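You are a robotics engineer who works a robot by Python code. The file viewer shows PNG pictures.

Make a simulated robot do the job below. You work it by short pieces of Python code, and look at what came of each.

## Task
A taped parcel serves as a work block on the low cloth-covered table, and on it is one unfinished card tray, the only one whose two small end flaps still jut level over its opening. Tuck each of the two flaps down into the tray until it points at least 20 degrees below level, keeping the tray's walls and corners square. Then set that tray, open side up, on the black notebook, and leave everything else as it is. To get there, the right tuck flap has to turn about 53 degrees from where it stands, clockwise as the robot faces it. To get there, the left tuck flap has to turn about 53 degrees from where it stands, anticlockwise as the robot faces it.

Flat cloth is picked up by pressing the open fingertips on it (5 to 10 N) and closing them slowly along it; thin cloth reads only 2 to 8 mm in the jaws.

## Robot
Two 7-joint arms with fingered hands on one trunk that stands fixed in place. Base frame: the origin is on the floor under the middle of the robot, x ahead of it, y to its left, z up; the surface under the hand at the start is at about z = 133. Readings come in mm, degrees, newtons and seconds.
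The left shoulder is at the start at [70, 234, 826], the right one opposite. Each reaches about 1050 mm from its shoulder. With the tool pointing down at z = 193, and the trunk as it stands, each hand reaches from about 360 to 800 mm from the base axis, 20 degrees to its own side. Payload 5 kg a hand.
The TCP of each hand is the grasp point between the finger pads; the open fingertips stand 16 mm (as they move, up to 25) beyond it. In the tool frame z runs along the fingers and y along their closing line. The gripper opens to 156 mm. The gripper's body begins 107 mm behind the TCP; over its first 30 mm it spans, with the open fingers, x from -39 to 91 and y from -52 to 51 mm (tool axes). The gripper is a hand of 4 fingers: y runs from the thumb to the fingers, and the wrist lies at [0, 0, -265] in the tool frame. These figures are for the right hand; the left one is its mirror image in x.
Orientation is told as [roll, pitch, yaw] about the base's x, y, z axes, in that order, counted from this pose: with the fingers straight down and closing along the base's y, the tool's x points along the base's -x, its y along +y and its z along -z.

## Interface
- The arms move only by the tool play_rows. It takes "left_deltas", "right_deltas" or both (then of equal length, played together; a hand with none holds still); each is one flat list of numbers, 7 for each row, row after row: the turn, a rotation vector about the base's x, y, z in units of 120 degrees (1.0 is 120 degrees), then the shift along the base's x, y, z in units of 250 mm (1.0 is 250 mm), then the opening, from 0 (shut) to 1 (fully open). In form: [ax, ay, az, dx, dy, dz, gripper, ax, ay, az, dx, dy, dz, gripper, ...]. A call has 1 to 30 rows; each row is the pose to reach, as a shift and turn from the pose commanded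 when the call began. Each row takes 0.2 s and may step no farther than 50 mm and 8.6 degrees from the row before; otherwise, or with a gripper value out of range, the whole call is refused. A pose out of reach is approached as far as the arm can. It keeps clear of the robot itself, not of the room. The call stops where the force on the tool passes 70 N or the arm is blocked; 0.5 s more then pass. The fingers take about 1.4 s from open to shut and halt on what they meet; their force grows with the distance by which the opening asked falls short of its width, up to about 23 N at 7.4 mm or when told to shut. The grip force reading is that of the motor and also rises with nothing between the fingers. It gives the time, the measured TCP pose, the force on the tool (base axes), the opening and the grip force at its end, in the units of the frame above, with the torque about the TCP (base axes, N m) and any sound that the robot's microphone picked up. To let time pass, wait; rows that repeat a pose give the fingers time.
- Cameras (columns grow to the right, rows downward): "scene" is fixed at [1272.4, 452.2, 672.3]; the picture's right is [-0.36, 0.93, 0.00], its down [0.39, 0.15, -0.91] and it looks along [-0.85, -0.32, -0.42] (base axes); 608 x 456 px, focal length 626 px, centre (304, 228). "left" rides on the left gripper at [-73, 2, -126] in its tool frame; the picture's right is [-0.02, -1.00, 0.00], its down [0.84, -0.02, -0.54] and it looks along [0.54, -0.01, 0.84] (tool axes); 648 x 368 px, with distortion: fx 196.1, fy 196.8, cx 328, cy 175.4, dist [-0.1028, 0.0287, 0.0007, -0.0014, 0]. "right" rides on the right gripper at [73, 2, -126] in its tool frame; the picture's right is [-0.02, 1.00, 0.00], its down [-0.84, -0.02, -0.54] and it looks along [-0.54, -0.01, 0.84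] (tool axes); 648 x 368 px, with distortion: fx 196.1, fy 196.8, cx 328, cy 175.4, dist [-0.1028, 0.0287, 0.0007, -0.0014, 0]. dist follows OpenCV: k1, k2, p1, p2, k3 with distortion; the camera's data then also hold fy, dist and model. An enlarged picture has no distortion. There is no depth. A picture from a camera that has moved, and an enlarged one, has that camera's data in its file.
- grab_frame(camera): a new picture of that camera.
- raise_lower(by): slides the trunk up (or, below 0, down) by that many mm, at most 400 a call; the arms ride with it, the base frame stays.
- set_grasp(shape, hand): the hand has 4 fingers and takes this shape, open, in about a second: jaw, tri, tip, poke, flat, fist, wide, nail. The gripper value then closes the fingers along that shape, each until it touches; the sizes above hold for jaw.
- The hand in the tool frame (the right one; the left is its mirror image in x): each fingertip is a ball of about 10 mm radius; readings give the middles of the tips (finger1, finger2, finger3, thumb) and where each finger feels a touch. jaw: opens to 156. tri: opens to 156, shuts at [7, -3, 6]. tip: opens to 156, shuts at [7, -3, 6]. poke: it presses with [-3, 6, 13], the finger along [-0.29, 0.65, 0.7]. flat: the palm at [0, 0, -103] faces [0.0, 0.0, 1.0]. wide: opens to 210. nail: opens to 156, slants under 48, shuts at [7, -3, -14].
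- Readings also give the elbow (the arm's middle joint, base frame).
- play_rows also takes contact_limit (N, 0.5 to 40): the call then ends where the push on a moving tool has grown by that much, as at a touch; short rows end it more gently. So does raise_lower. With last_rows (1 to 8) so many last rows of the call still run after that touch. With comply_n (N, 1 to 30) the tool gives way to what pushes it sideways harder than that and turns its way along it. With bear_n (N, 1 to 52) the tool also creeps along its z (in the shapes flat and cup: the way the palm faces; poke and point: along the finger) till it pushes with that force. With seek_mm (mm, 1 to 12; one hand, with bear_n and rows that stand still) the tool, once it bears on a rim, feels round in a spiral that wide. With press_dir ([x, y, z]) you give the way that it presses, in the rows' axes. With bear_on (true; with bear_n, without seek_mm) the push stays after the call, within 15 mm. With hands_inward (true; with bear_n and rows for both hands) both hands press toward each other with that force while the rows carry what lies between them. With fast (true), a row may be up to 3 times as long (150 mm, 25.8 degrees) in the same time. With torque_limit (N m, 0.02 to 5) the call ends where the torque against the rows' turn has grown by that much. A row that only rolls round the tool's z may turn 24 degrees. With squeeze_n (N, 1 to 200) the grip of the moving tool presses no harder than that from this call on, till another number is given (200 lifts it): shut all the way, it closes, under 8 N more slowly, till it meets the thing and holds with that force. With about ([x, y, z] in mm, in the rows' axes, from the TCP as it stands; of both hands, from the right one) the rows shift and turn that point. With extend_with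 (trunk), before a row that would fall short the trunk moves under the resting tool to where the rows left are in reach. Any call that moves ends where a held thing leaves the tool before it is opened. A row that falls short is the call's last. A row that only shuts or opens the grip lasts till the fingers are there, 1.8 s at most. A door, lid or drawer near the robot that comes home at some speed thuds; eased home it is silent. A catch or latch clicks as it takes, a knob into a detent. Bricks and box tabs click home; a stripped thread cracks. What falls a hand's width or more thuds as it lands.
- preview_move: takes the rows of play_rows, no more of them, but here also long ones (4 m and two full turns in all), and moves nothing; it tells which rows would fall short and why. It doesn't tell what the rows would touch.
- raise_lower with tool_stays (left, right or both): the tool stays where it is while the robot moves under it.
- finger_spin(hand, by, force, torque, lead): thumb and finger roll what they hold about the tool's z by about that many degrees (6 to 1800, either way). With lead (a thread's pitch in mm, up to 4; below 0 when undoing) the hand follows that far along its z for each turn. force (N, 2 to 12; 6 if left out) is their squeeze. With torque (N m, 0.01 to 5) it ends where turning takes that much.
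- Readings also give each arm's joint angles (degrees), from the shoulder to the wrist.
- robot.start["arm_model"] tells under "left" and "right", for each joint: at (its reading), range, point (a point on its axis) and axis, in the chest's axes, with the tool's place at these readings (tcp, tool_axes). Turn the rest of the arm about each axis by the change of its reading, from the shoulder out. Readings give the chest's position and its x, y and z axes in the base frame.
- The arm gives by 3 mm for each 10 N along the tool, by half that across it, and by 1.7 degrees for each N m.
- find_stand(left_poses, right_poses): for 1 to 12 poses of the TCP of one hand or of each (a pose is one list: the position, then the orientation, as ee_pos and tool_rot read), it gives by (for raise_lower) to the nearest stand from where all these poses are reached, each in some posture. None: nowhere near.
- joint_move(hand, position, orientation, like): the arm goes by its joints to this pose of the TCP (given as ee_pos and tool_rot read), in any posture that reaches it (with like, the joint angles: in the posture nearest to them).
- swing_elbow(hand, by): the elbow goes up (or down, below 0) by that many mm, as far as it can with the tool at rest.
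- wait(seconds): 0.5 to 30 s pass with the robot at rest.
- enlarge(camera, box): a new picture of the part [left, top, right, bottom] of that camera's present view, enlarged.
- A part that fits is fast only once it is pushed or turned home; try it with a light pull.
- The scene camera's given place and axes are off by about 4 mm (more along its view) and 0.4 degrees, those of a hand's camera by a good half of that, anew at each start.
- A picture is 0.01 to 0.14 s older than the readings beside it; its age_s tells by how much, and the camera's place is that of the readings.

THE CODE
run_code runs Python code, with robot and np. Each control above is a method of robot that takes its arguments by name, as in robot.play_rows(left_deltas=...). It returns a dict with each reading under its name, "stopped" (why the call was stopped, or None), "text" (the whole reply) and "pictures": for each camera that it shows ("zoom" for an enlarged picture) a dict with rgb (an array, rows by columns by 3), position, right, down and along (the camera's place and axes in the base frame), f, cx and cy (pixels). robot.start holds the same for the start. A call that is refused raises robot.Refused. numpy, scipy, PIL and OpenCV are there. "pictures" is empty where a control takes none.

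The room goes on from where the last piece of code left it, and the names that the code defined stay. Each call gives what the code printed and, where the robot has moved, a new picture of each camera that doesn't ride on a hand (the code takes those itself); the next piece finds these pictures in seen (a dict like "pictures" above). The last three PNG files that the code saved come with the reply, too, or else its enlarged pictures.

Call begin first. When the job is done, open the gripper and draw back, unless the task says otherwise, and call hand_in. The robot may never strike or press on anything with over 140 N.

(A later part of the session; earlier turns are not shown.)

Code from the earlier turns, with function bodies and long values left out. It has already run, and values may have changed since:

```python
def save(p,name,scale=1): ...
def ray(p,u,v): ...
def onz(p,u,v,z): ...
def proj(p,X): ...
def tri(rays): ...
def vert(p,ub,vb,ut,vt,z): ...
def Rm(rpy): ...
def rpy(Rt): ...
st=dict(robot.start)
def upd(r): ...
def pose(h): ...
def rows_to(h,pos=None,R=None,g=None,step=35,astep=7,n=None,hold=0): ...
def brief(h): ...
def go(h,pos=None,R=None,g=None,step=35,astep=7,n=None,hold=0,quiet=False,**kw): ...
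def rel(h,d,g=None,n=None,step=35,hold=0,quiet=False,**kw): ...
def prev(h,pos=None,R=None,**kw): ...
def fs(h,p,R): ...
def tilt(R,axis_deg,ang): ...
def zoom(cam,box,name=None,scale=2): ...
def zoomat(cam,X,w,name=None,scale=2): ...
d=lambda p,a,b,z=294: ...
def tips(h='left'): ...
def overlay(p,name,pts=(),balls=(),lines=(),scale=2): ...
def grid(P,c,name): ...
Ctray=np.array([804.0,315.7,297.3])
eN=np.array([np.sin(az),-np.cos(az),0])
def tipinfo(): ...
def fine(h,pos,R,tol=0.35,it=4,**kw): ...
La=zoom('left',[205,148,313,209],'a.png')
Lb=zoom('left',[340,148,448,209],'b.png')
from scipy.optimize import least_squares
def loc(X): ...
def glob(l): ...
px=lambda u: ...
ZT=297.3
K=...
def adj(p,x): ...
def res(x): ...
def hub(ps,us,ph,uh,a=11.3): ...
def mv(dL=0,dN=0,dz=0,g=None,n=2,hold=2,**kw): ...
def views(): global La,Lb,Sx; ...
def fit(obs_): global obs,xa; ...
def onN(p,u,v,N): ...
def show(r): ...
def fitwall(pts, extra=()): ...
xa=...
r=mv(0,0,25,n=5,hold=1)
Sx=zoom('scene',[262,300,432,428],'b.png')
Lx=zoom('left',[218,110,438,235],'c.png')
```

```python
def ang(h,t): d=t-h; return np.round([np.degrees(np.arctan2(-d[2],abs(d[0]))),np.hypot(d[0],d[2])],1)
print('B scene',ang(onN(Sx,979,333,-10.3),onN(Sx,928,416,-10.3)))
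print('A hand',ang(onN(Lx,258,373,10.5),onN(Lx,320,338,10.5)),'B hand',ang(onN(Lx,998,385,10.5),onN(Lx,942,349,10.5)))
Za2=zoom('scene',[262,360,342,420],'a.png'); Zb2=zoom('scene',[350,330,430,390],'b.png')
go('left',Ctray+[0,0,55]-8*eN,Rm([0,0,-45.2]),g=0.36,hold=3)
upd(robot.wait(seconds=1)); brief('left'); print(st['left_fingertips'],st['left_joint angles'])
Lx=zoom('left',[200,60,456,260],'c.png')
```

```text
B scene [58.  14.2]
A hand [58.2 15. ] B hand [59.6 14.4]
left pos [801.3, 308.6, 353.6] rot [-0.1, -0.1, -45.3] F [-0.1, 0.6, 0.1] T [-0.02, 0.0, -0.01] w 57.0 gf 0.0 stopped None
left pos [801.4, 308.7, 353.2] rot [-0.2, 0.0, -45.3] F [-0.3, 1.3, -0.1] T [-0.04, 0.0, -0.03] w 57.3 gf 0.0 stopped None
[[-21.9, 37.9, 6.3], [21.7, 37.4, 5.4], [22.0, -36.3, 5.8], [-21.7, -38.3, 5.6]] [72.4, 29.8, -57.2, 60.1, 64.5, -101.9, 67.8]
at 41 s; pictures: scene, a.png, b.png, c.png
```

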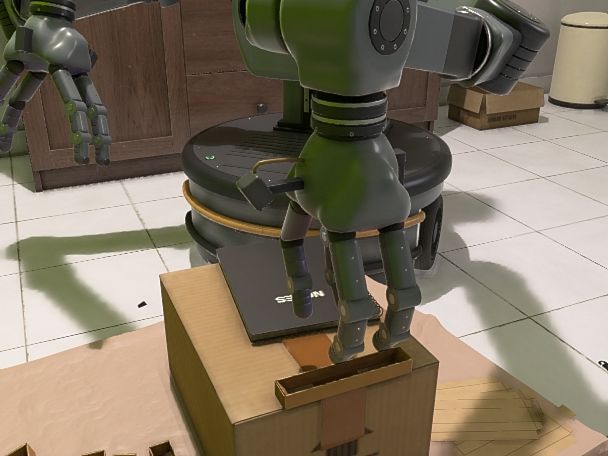

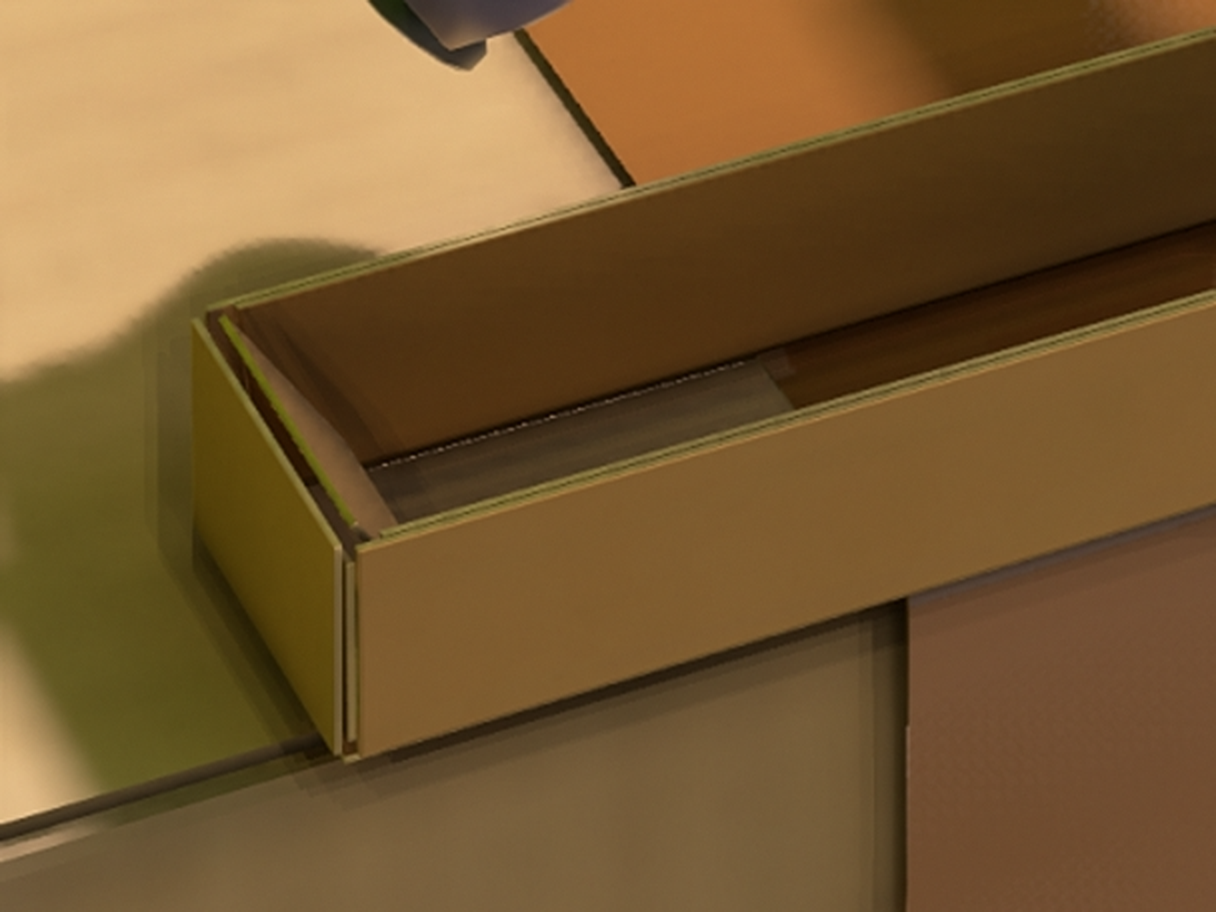

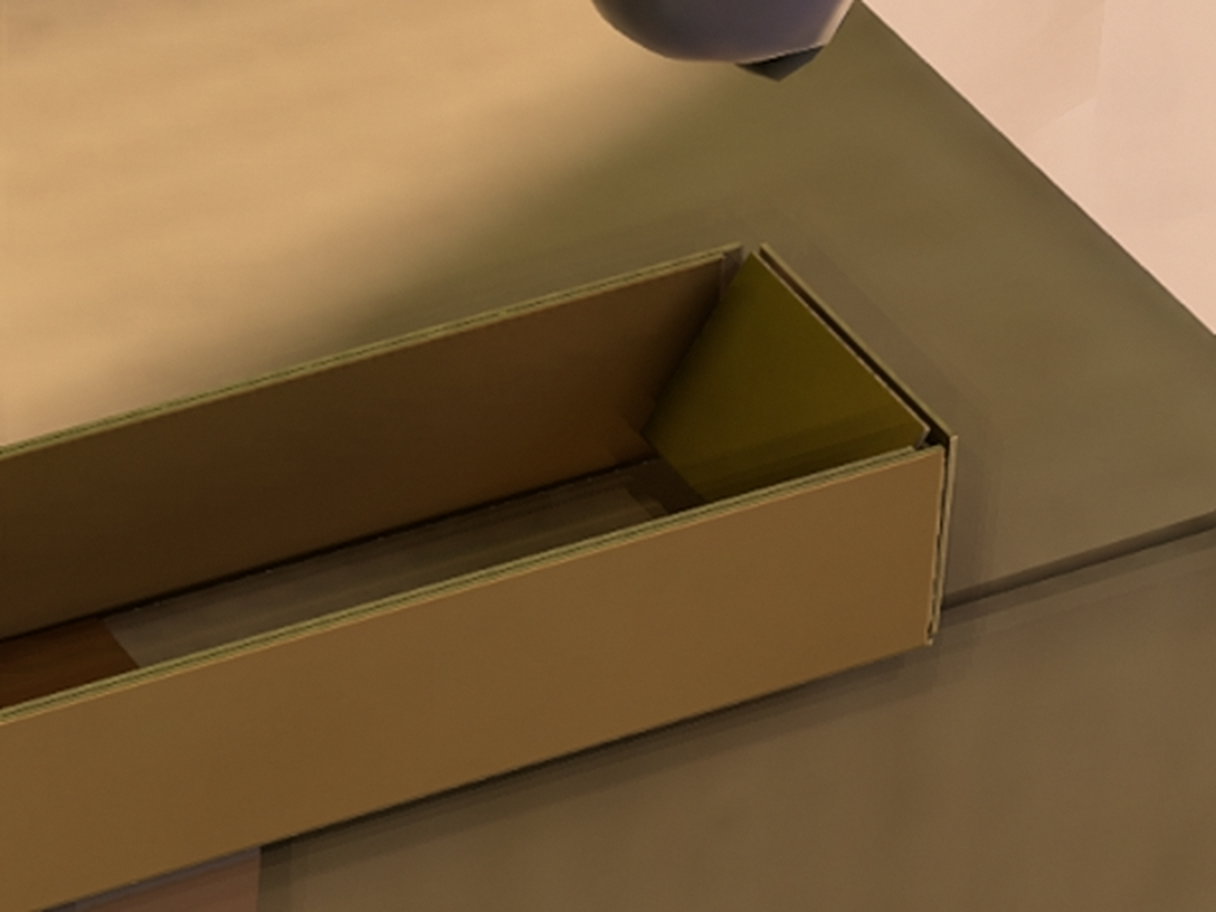

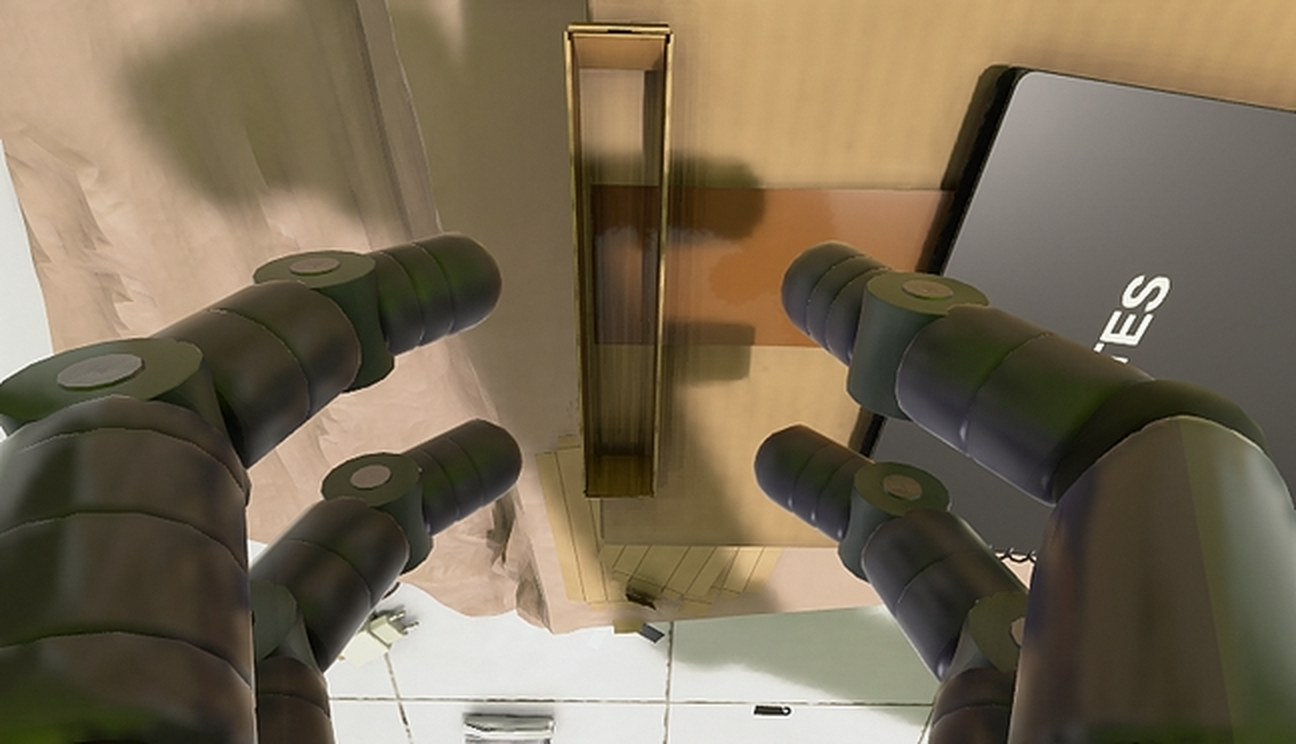

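```python
print(loc(pose('left')[0]))
l=loc(pose('left')[0])
r=mv(-l[0],-l[1]+0.3,-30,g=0.245,n=6,hold=4)
upd(robot.wait(seconds=1)); print(loc(pose('left')[0]),st['left_fingertips'],st['left_grip_width'])
Lx=zoom('left',[230,70,426,230],'a.png')
Sx=zoom('scene',[262,300,432,428],'b.png')
```

```text
[-3.1 -6.8 55.9]
left pos [804.0, 318.9, 323.5] rot [-0.2, 0.0, -45.3] F [-0.2, -0.3, -0.8] T [0.01, 0.02, -0.02] w 39.5 gf 0.0 stopped None
[ 2.2  2.2 26.2] [[-21.9, 29.4, 6.1], [21.4, 29.4, 5.5], [21.8, -27.3, 5.8], [-22.6, -29.2, 6.7]] 39.5
at 44 s; pictures: scene, a.png, b.png
```

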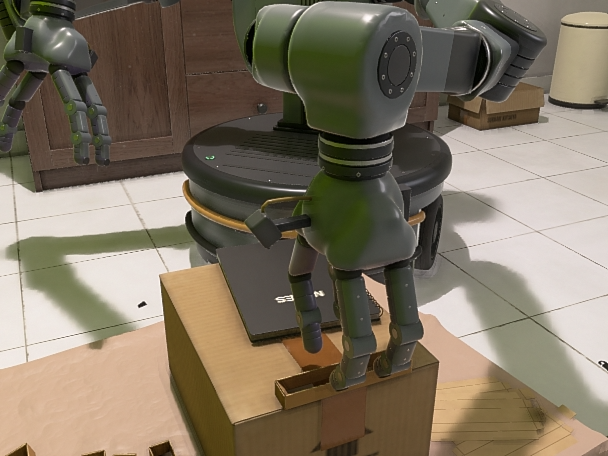

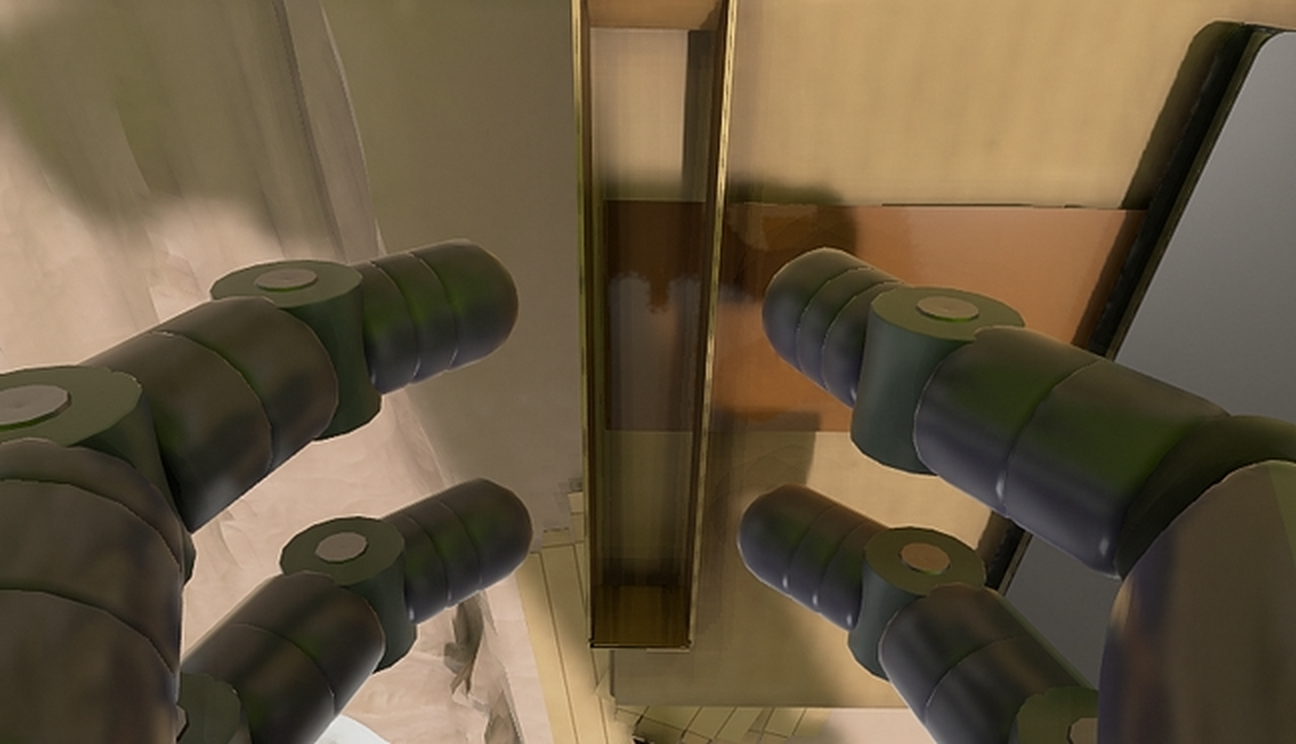

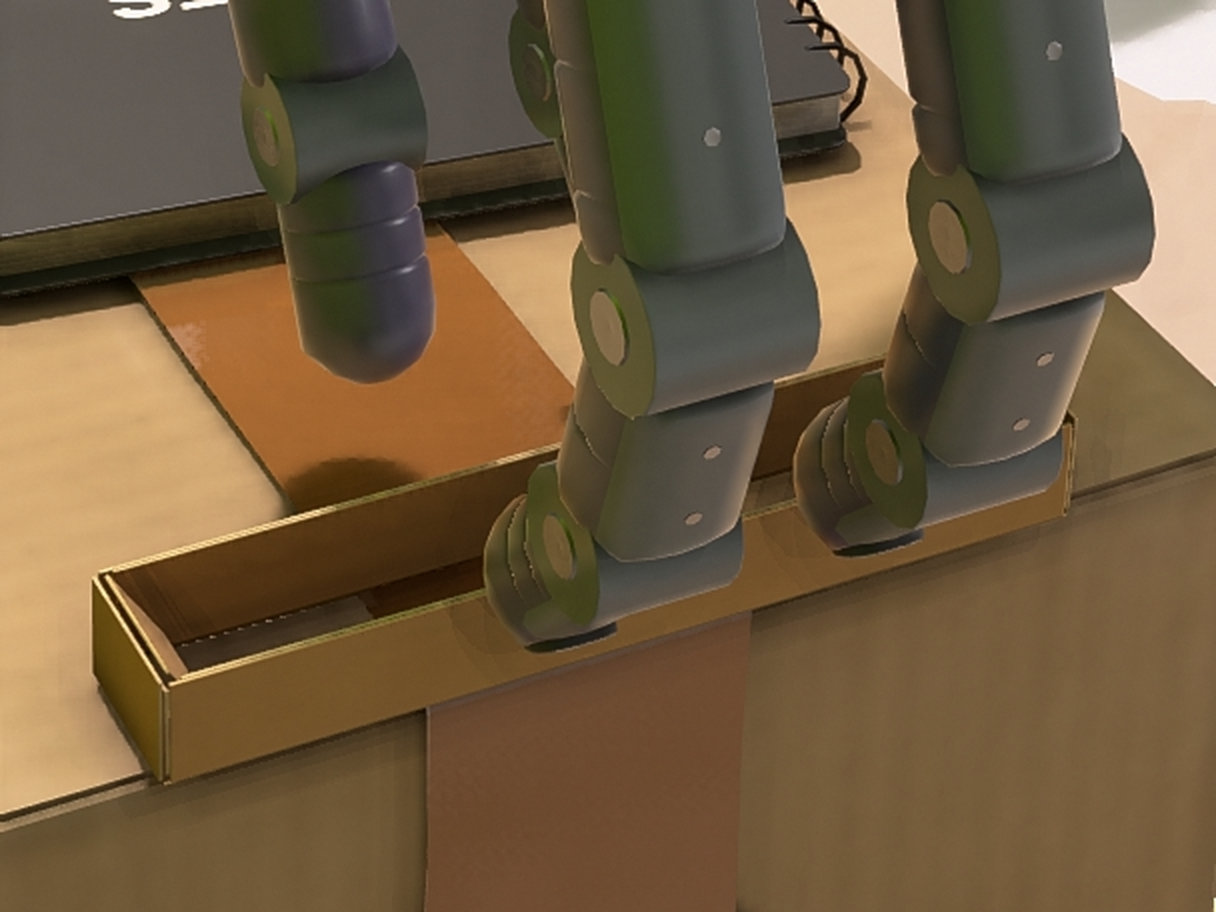

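```python
r=mv(-1,-2.6,-17,n=6,hold=1,contact_limit=3); show(r); print(loc(pose('left')[0]))
r=mv(0,0,-10,n=20,hold=0,contact_limit=2); show(r); print(loc(pose('left')[0]))
r=upd(robot.wait(seconds=0.6)); show(r)
Lx=zoom('left',[230,70,426,230],'a.png')
Sx=zoom('scene',[262,300,432,428],'b.png')
```

```text
left pos [802.4, 315.6, 305.9] rot [-0.2, 0.0, -45.3] F [0.2, -0.2, 0.1] T [0.0, -0.02, -0.01] w 39.5 gf 0.1 stopped None
left_fingertips: [[-21.9, 29.4, 6.1], [21.4, 29.4, 5.5], [21.8, -27.3, 5.8], [-22.6, -29.2, 6.7]]
[ 1.1 -1.2  8.6]
left pos [801.9, 314.7, 302.1] rot [-0.2, 0.0, -45.3] F [0.6, -0.4, 1.5] T [-0.04, 0.06, 0.02] w 39.1 gf 0.0 stopped stopped in row 15 (left hand): the force on the tool changed by as much as was asked; the commanded pose now lies on the row's line, as far along as the tool got
left_fingertips: [[-21.9, 29.4, 6.1], [21.4, 29.4, 5.5], [21.8, -27.3, 5.8], [-22.6, -29.2, 6.7]]
left_touch: [-, -, [22.3, -26.6, 16.4], -]
stopped in row 15 (left hand): the force on the tool changed by as much as was asked; the commanded pose now lies on the row's line, as far along as the tool got
[ 0.8 -2.2  4.8]
left_mean force: [0.36, 0.48, 1.92]
left_fingertips: [[-21.9, 29.4, 6.1], [21.4, 29.4, 5.5], [21.8, -27.3, 5.8], [-22.6, -29.2, 6.7]]
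left_touch: [-, -, [21.5, -27.1, 18.1], -]
at 50 s; pictures: scene, a.png, b.png
```

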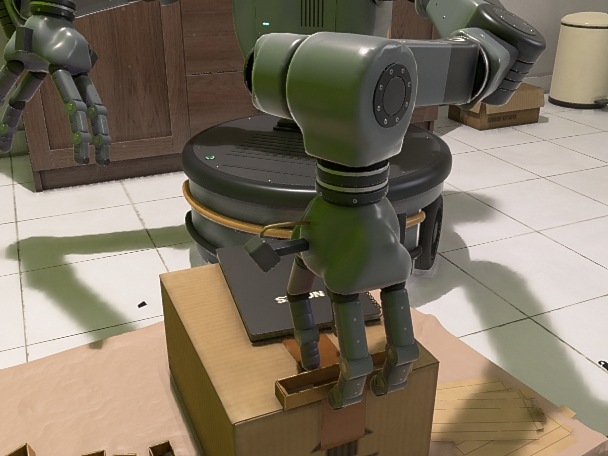

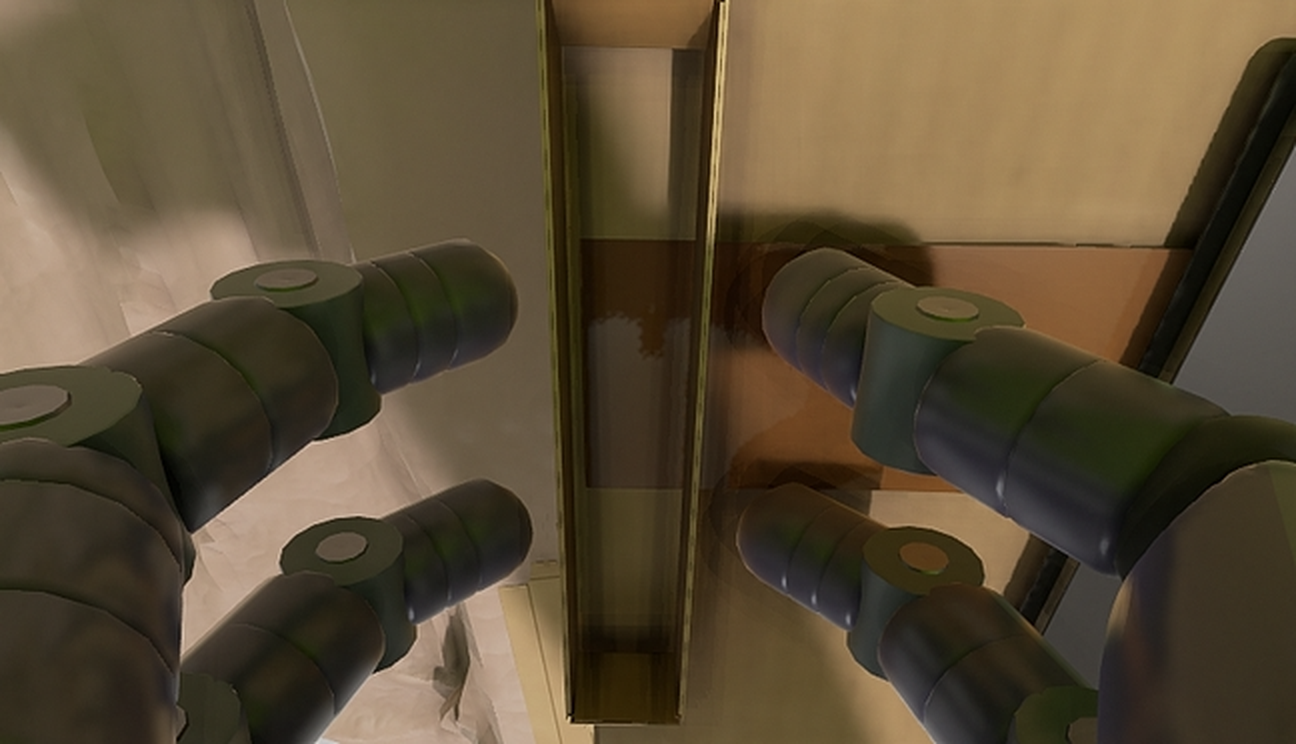

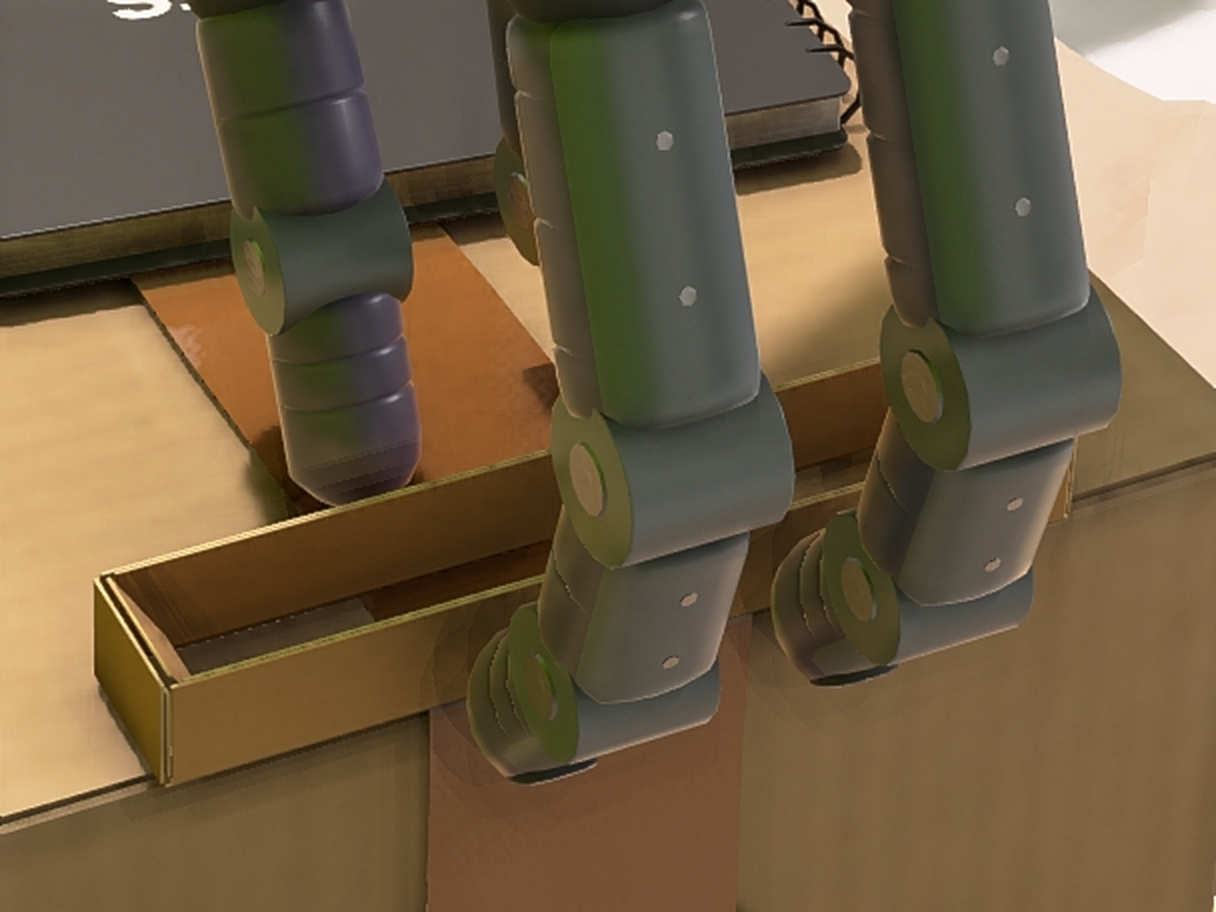

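```python
r=mv(0,0.5,1.0,n=2,hold=2); show(r)
r=mv(0,0,0,g=0.12,n=10,hold=5,squeeze_n=1.5); show(r)
r=upd(robot.wait(seconds=0.6)); show(r); brief('left')
Lx=zoom('left',[230,50,426,230],'a.png')
Sx=zoom('scene',[262,300,432,428],'b.png')
```

```text
left pos [803.0, 314.9, 301.3] rot [-0.1, 0.0, -45.3] F [-0.4, 0.4, -1.0] T [-0.02, -0.01, -0.02] w 39.6 gf 0.1 stopped None
left_mean force: [-0.03, -0.31, 0.03]
left_fingertips: [[-21.9, 29.4, 6.1], [21.4, 29.4, 5.5], [22.2, -29.1, 5.8], [-22.6, -29.2, 6.7]]
left pos [803.0, 314.9, 301.3] rot [-0.1, 0.0, -45.3] F [0.7, 0.3, 0.7] T [-0.02, 0.0, -0.02] w 23.2 gf 2.1 stopped None
left_mean force: [0.02, -0.02, 0.0]
left_fingertips: [[-22.4, 20.2, 6.1], [22.0, 19.1, 6.2], [22.4, -21.2, 5.5], [-21.2, -20.6, 5.9]]
left_touch: [[-21.9, 11.0, 6.3], [21.7, 10.7, 6.7], [22.4, -12.4, 5.8], [-21.7, -13.0, 7.4]]
left_mean force: [-0.03, 0.27, 0.01]
left_fingertips: [[-22.4, 20.2, 6.1], [22.0, 19.1, 6.2], [22.4, -21.2, 5.5], [-21.2, -20.6, 5.9]]
left_touch: [[-22.6, 10.8, 6.0], [22.7, 11.2, 7.4], [21.1, -12.2, 6.1], [-22.0, -13.1, 6.9]]
left pos [803.0, 314.9, 301.3] rot [-0.1, 0.0, -45.3] F [-0.8, 0.1, 0.1] T [0.0, 0.02, -0.01] w 23.4 gf 1.0 stopped None
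at 56 s; pictures: scene, a.png, b.png
```

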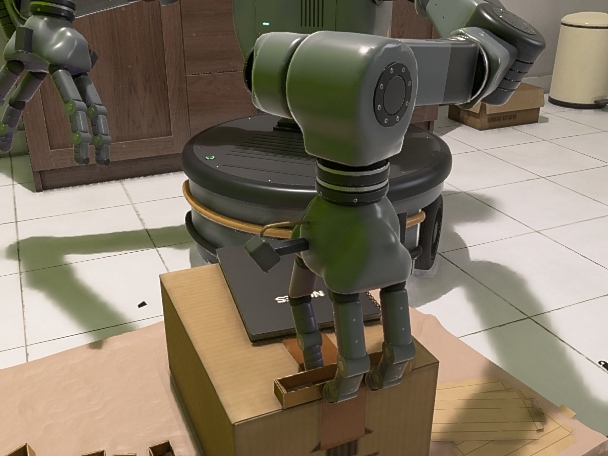

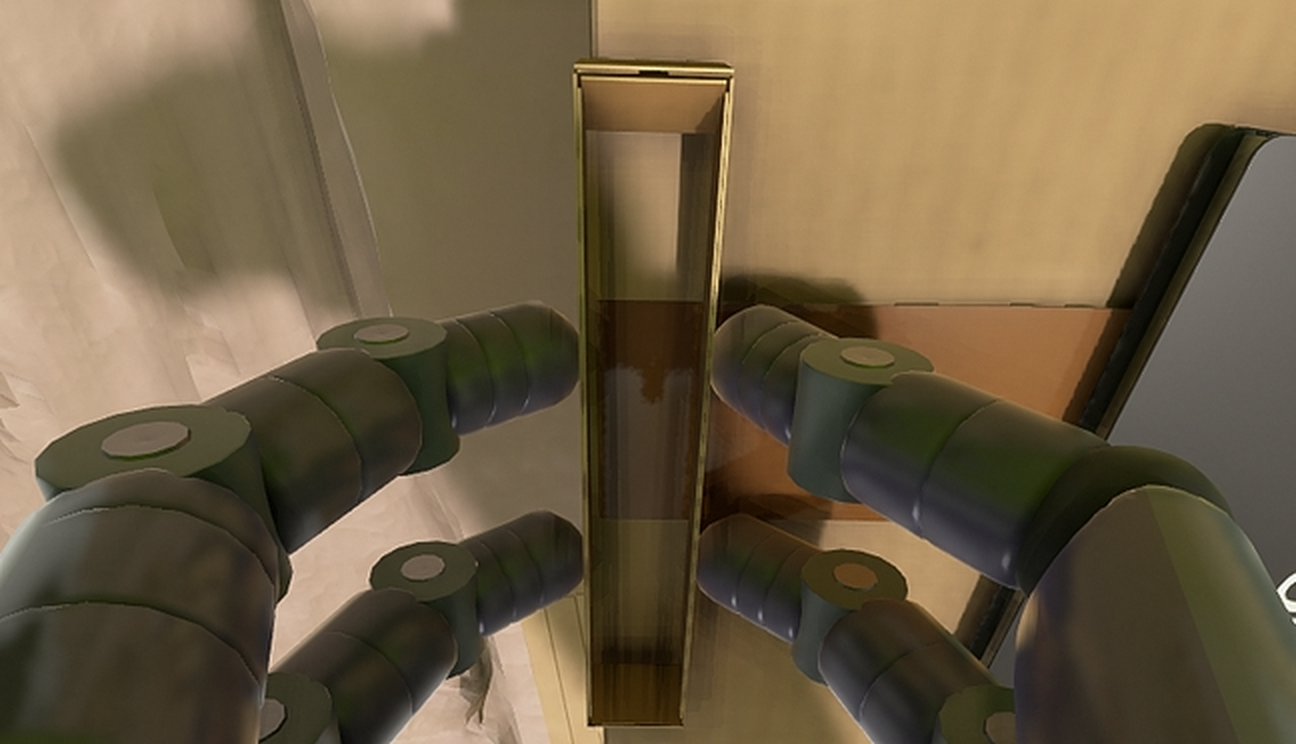

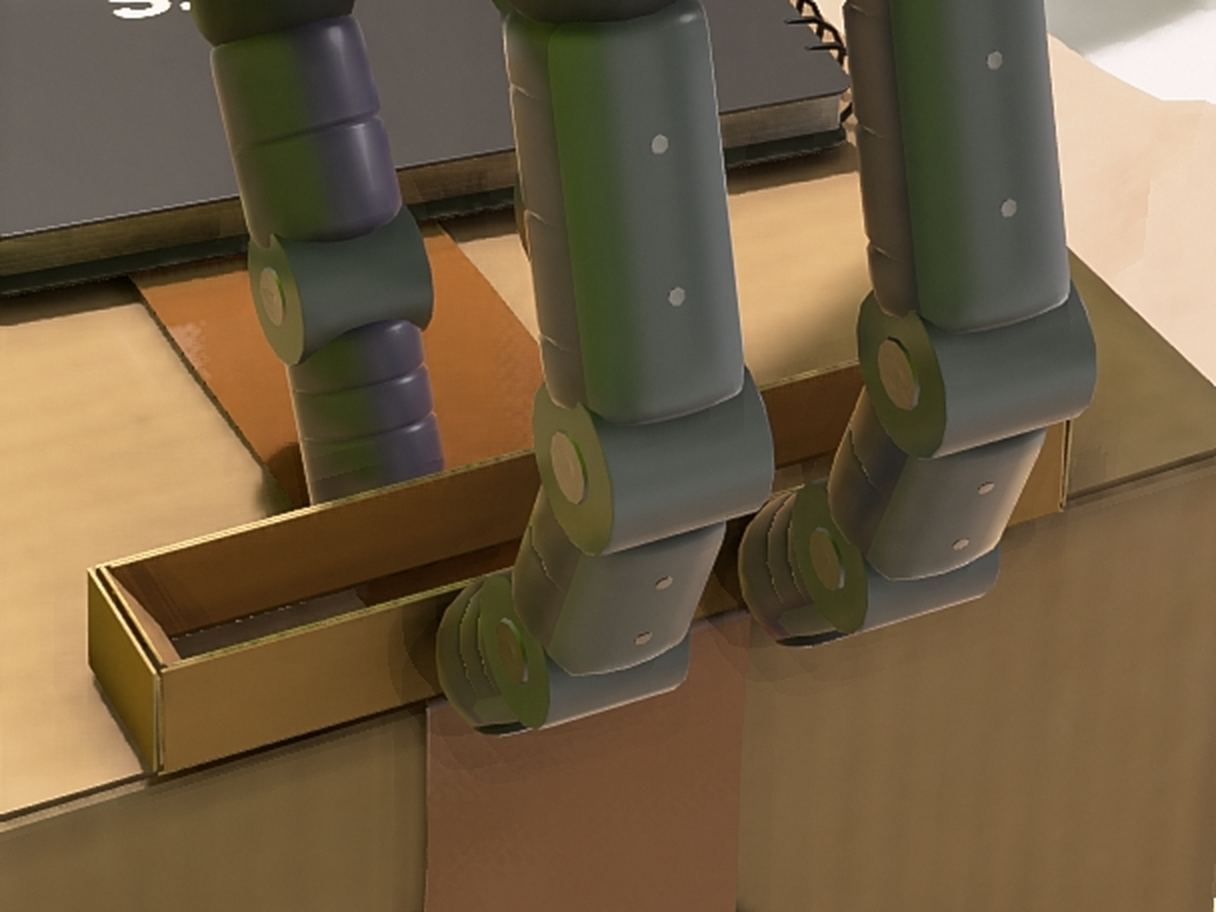

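```python
r=mv(0,-2,6,n=6,hold=1); show(r)
Za3=zoom('scene',[262,350,342,410],'a.png')
if r['stopped'] is None and st['left_grip_width']>21.5:
    r=mv(0,-10,34,n=8,hold=1); show(r)
Lx=zoom('left',[230,50,426,230],'b.png')
Sx=zoom('scene',[250,270,420,398],'c.png')
```

```text
left pos [800.5, 314.4, 308.0] rot [-0.1, -0.1, -45.3] F [-0.3, -0.4, -0.3] T [0.01, 0.0, -0.03] w 22.7 gf 1.5 stopped None
left_fingertips: [[-22.4, 20.2, 6.1], [22.0, 19.1, 6.2], [22.4, -21.2, 5.5], [-21.2, -20.6, 5.9]]
left_touch: [[-21.9, 11.1, 6.0], [22.4, 10.7, 5.6], [22.1, -12.3, 7.1], [-22.0, -12.5, 6.6]]
left pos [794.2, 307.1, 341.1] rot [0.0, -0.1, -45.3] F [-0.4, -0.2, 0.4] T [0.0, 0.0, 0.02] w 22.7 gf 1.6 stopped None
left_fingertips: [[-22.4, 20.2, 6.1], [22.0, 19.1, 6.2], [22.4, -21.2, 5.5], [-21.2, -20.6, 5.9]]
left_touch: [[-22.2, 9.9, 5.9], [22.0, 11.5, 6.1], [22.0, -12.5, 7.1], [-22.3, -12.9, 6.3]]
at 60 s; pictures: scene, a.png, b.png, c.png
```

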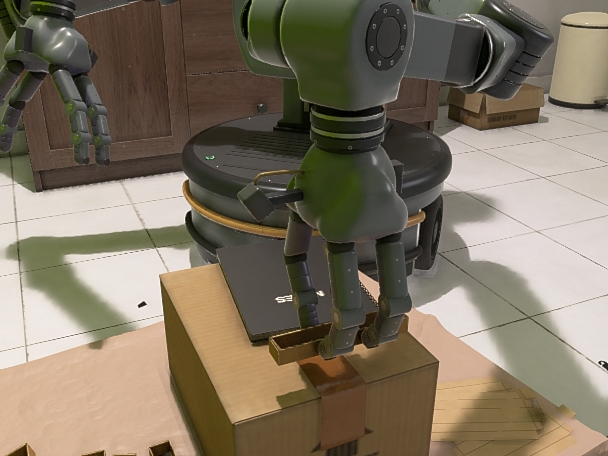

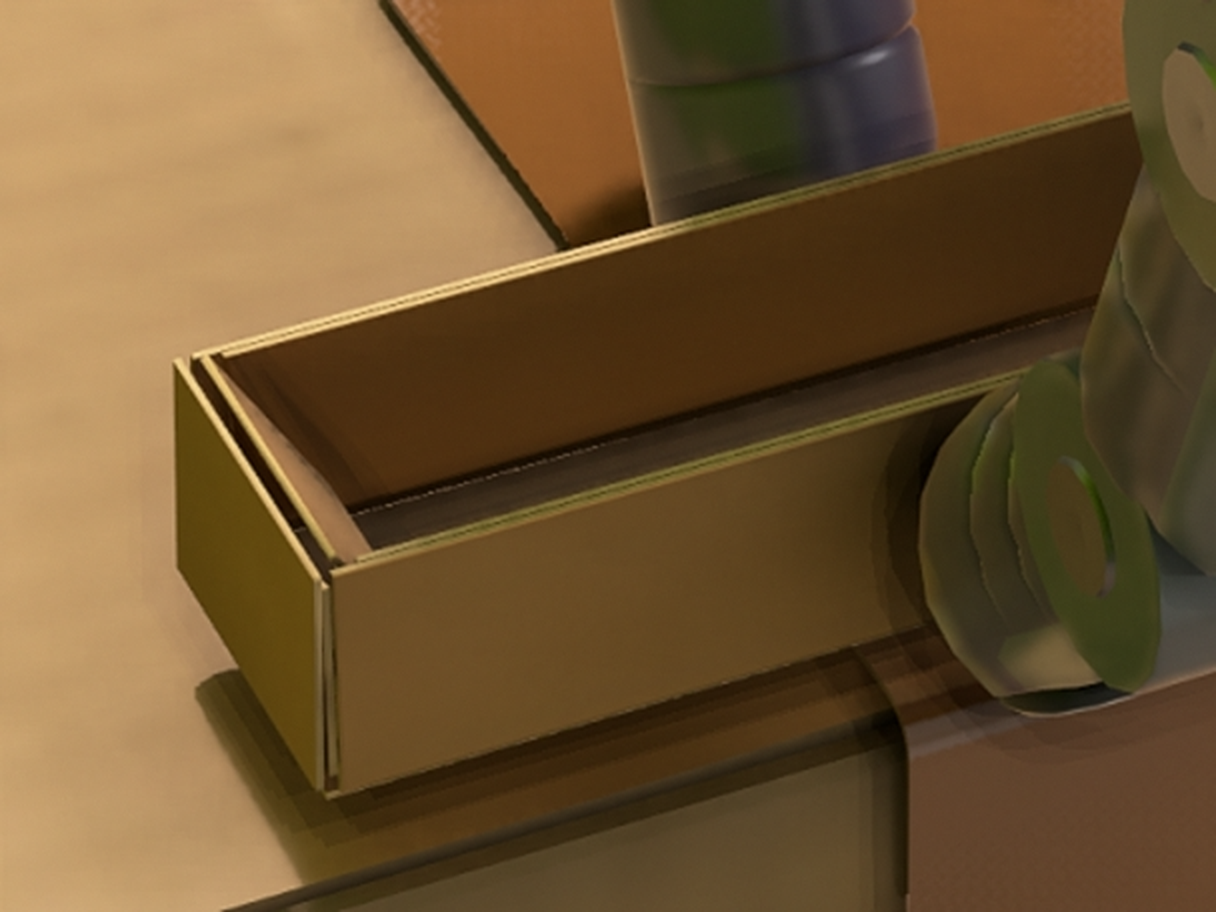

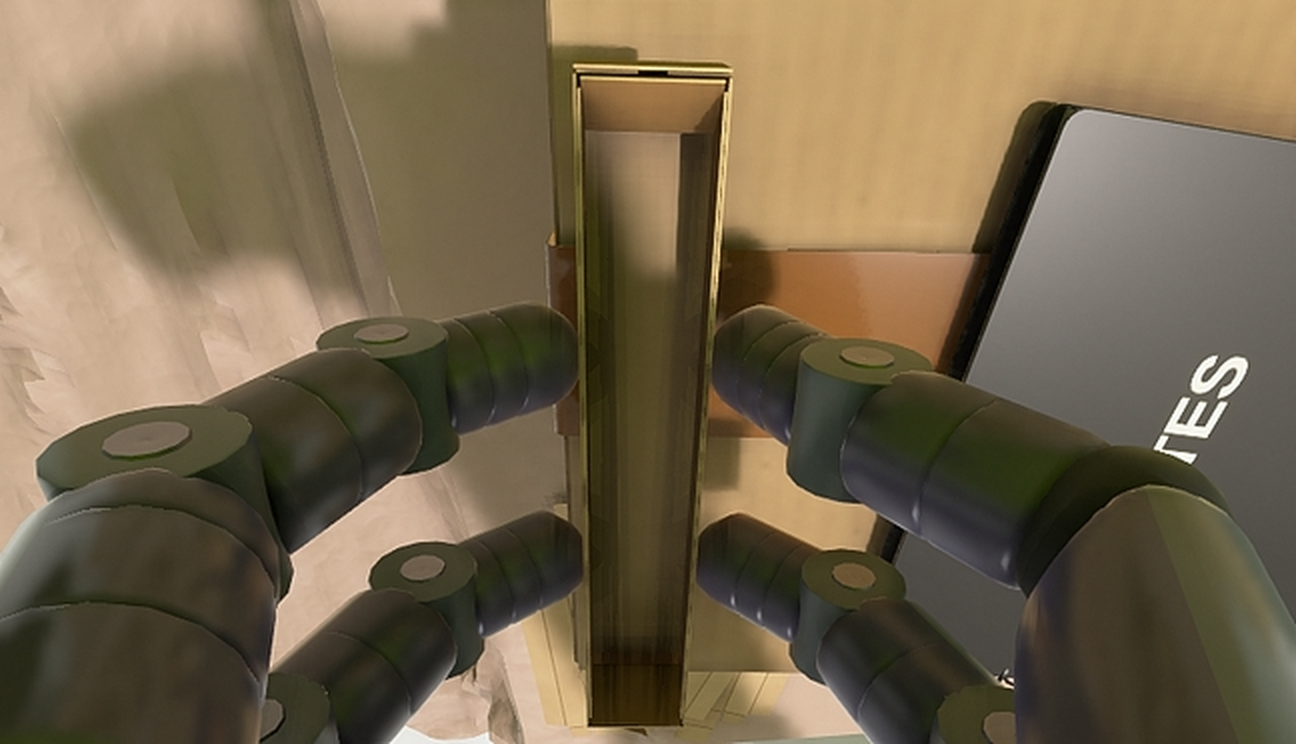

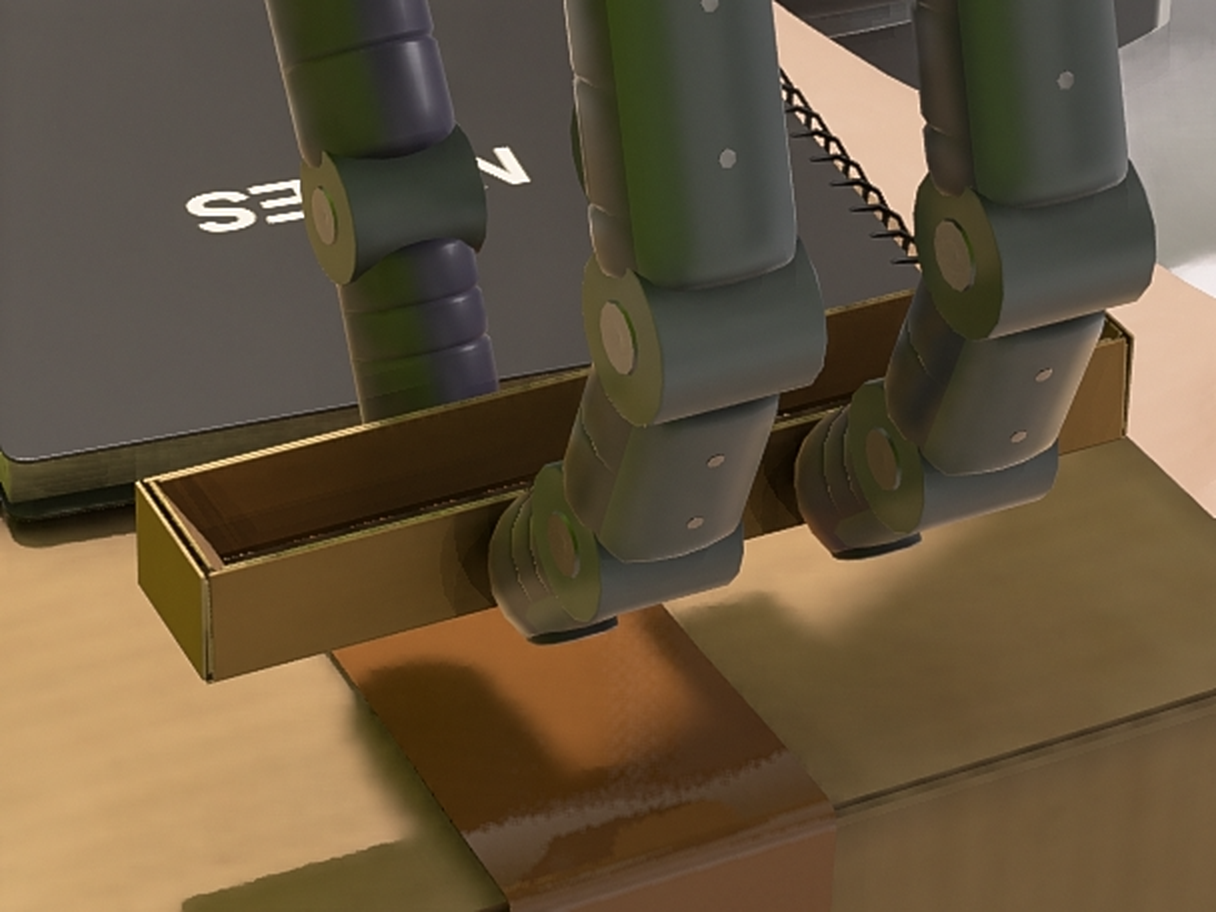

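```python
Rq=Rm([0,0,-142.5])
prev('left',[655,203,338],Rq,step=12,astep=4)
r=go('left',[655,203,338],Rq,step=12,astep=4,hold=1); show(r)
Lx=zoom('left',[150,0,500,260],'a.png')
Sx=zoom('scene',[200,200,400,350],'b.png')
```

```text
every row is in reach
left fingertips at the last pose, as now bent (base frame): [[649.0, 173.0, 332.0], [684.0, 200.0, 332.0], [659.0, 233.0, 332.0], [624.0, 206.0, 332.0]]
left pos [654.1, 202.3, 336.4] rot [-0.1, -0.1, -142.0] F [0.2, 0.7, 0.5] T [-0.03, -0.01, 0.02] w 23.0 gf 1.2 stopped None
left_fingertips: [[-22.4, 20.2, 6.1], [22.0, 19.1, 6.2], [21.5, -20.4, 5.9], [-21.2, -20.6, 5.9]]
left_touch: [[-22.7, 10.6, 5.3], [22.1, 12.1, 7.0], [22.0, -12.0, 5.5], [-21.8, -12.3, 7.0]]
at 65 s; pictures: scene, a.png, b.png
```

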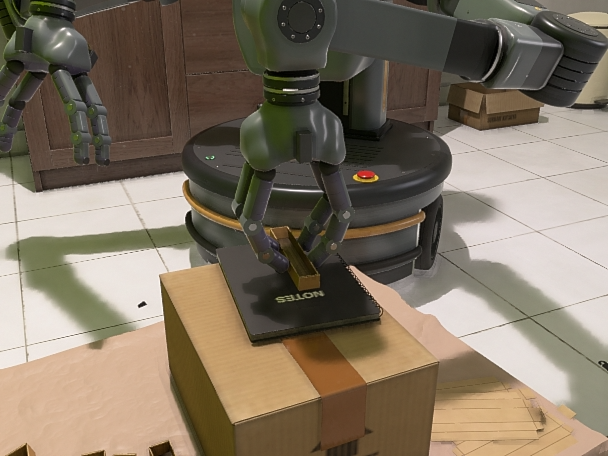

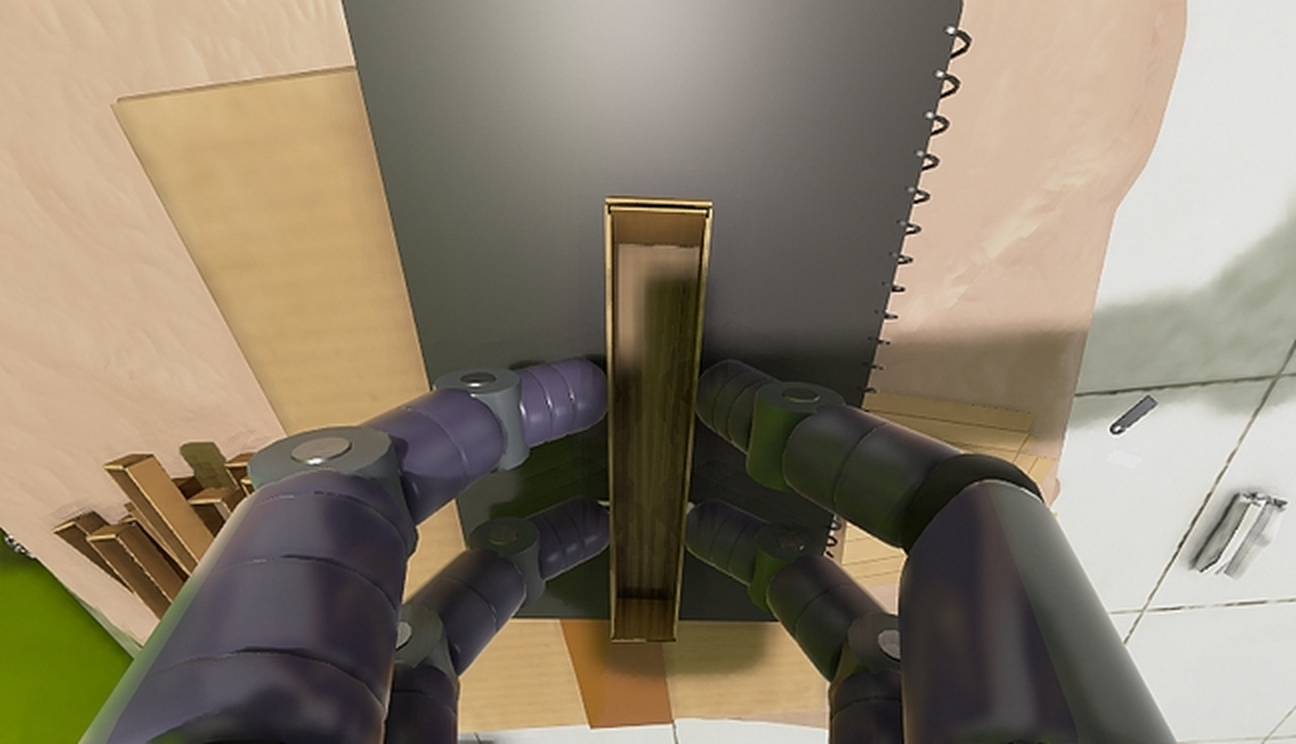

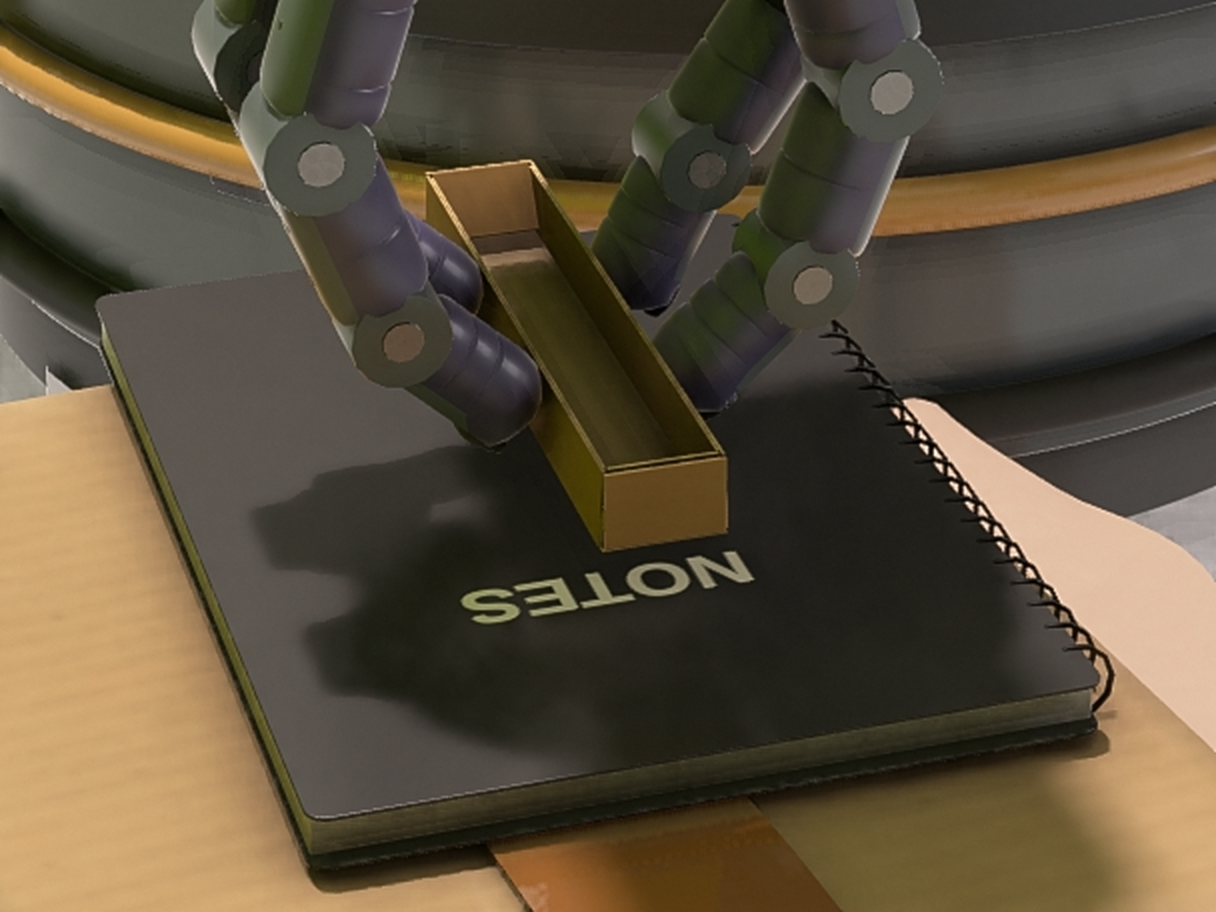

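```python
r=rel('left',[0,0,-18],n=8,hold=1,contact_limit=2); show(r)
r=rel('left',[0,0,-10],n=24,contact_limit=1.2); show(r)
r=upd(robot.wait(seconds=0.8)); show(r); brief('left')
Sx=zoom('scene',[245,230,365,320],'b.png')
```

```text
left pos [654.2, 203.2, 319.6] rot [0.1, 0.4, -142.2] F [-0.3, -0.3, -0.6] T [-0.02, -0.04, 0.0] w 23.0 gf 1.4 stopped None
left_fingertips: [[-22.4, 20.2, 6.1], [22.0, 19.1, 6.2], [21.5, -20.4, 5.9], [-21.2, -20.6, 5.9]]
left_touch: [[-21.8, 10.8, 5.7], [22.8, 11.8, 6.2], [21.3, -12.0, 5.8], [-21.5, -11.9, 6.8]]
left pos [654.7, 202.2, 313.1] rot [0.1, 0.4, -142.2] F [-0.1, 0.4, 0.5] T [-0.02, 0.02, -0.01] w 23.0 gf 1.8 stopped stopped in row 17 (left hand): the force on the tool changed by as much as was asked; the commanded pose now lies on the row's line, as far along as the tool got
left_fingertips: [[-22.2, 19.0, 6.0], [22.0, 19.1, 6.2], [21.0, -20.7, 5.4], [-21.2, -20.6, 5.9]]
left_touch: [[-22.1, 11.6, 5.8], [21.9, 12.0, 5.4], [22.2, -11.7, 6.0], [-22.0, -13.0, 6.9]]
stopped in row 17 (left hand): the force on the tool changed by as much as was asked; the commanded pose now lies on the row's line, as far along as the tool got
left_mean force: [-0.14, 0.24, 0.91]
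left_fingertips: [[-22.2, 19.0, 6.0], [22.0, 19.1, 6.2], [21.0, -20.7, 5.4], [-21.2, -20.6, 5.9]]
left_touch: [[-21.7, 10.5, 6.3], [21.7, 11.7, 6.1], [21.6, -12.0, 6.7], [-22.1, -13.7, 8.3]]
left pos [654.6, 202.2, 313.1] rot [0.1, 0.4, -142.2] F [0.2, 0.9, 1.4] T [-0.04, 0.0, -0.02] w 23.0 gf 1.9 stopped None
at 72 s; pictures: scene, b.png
```

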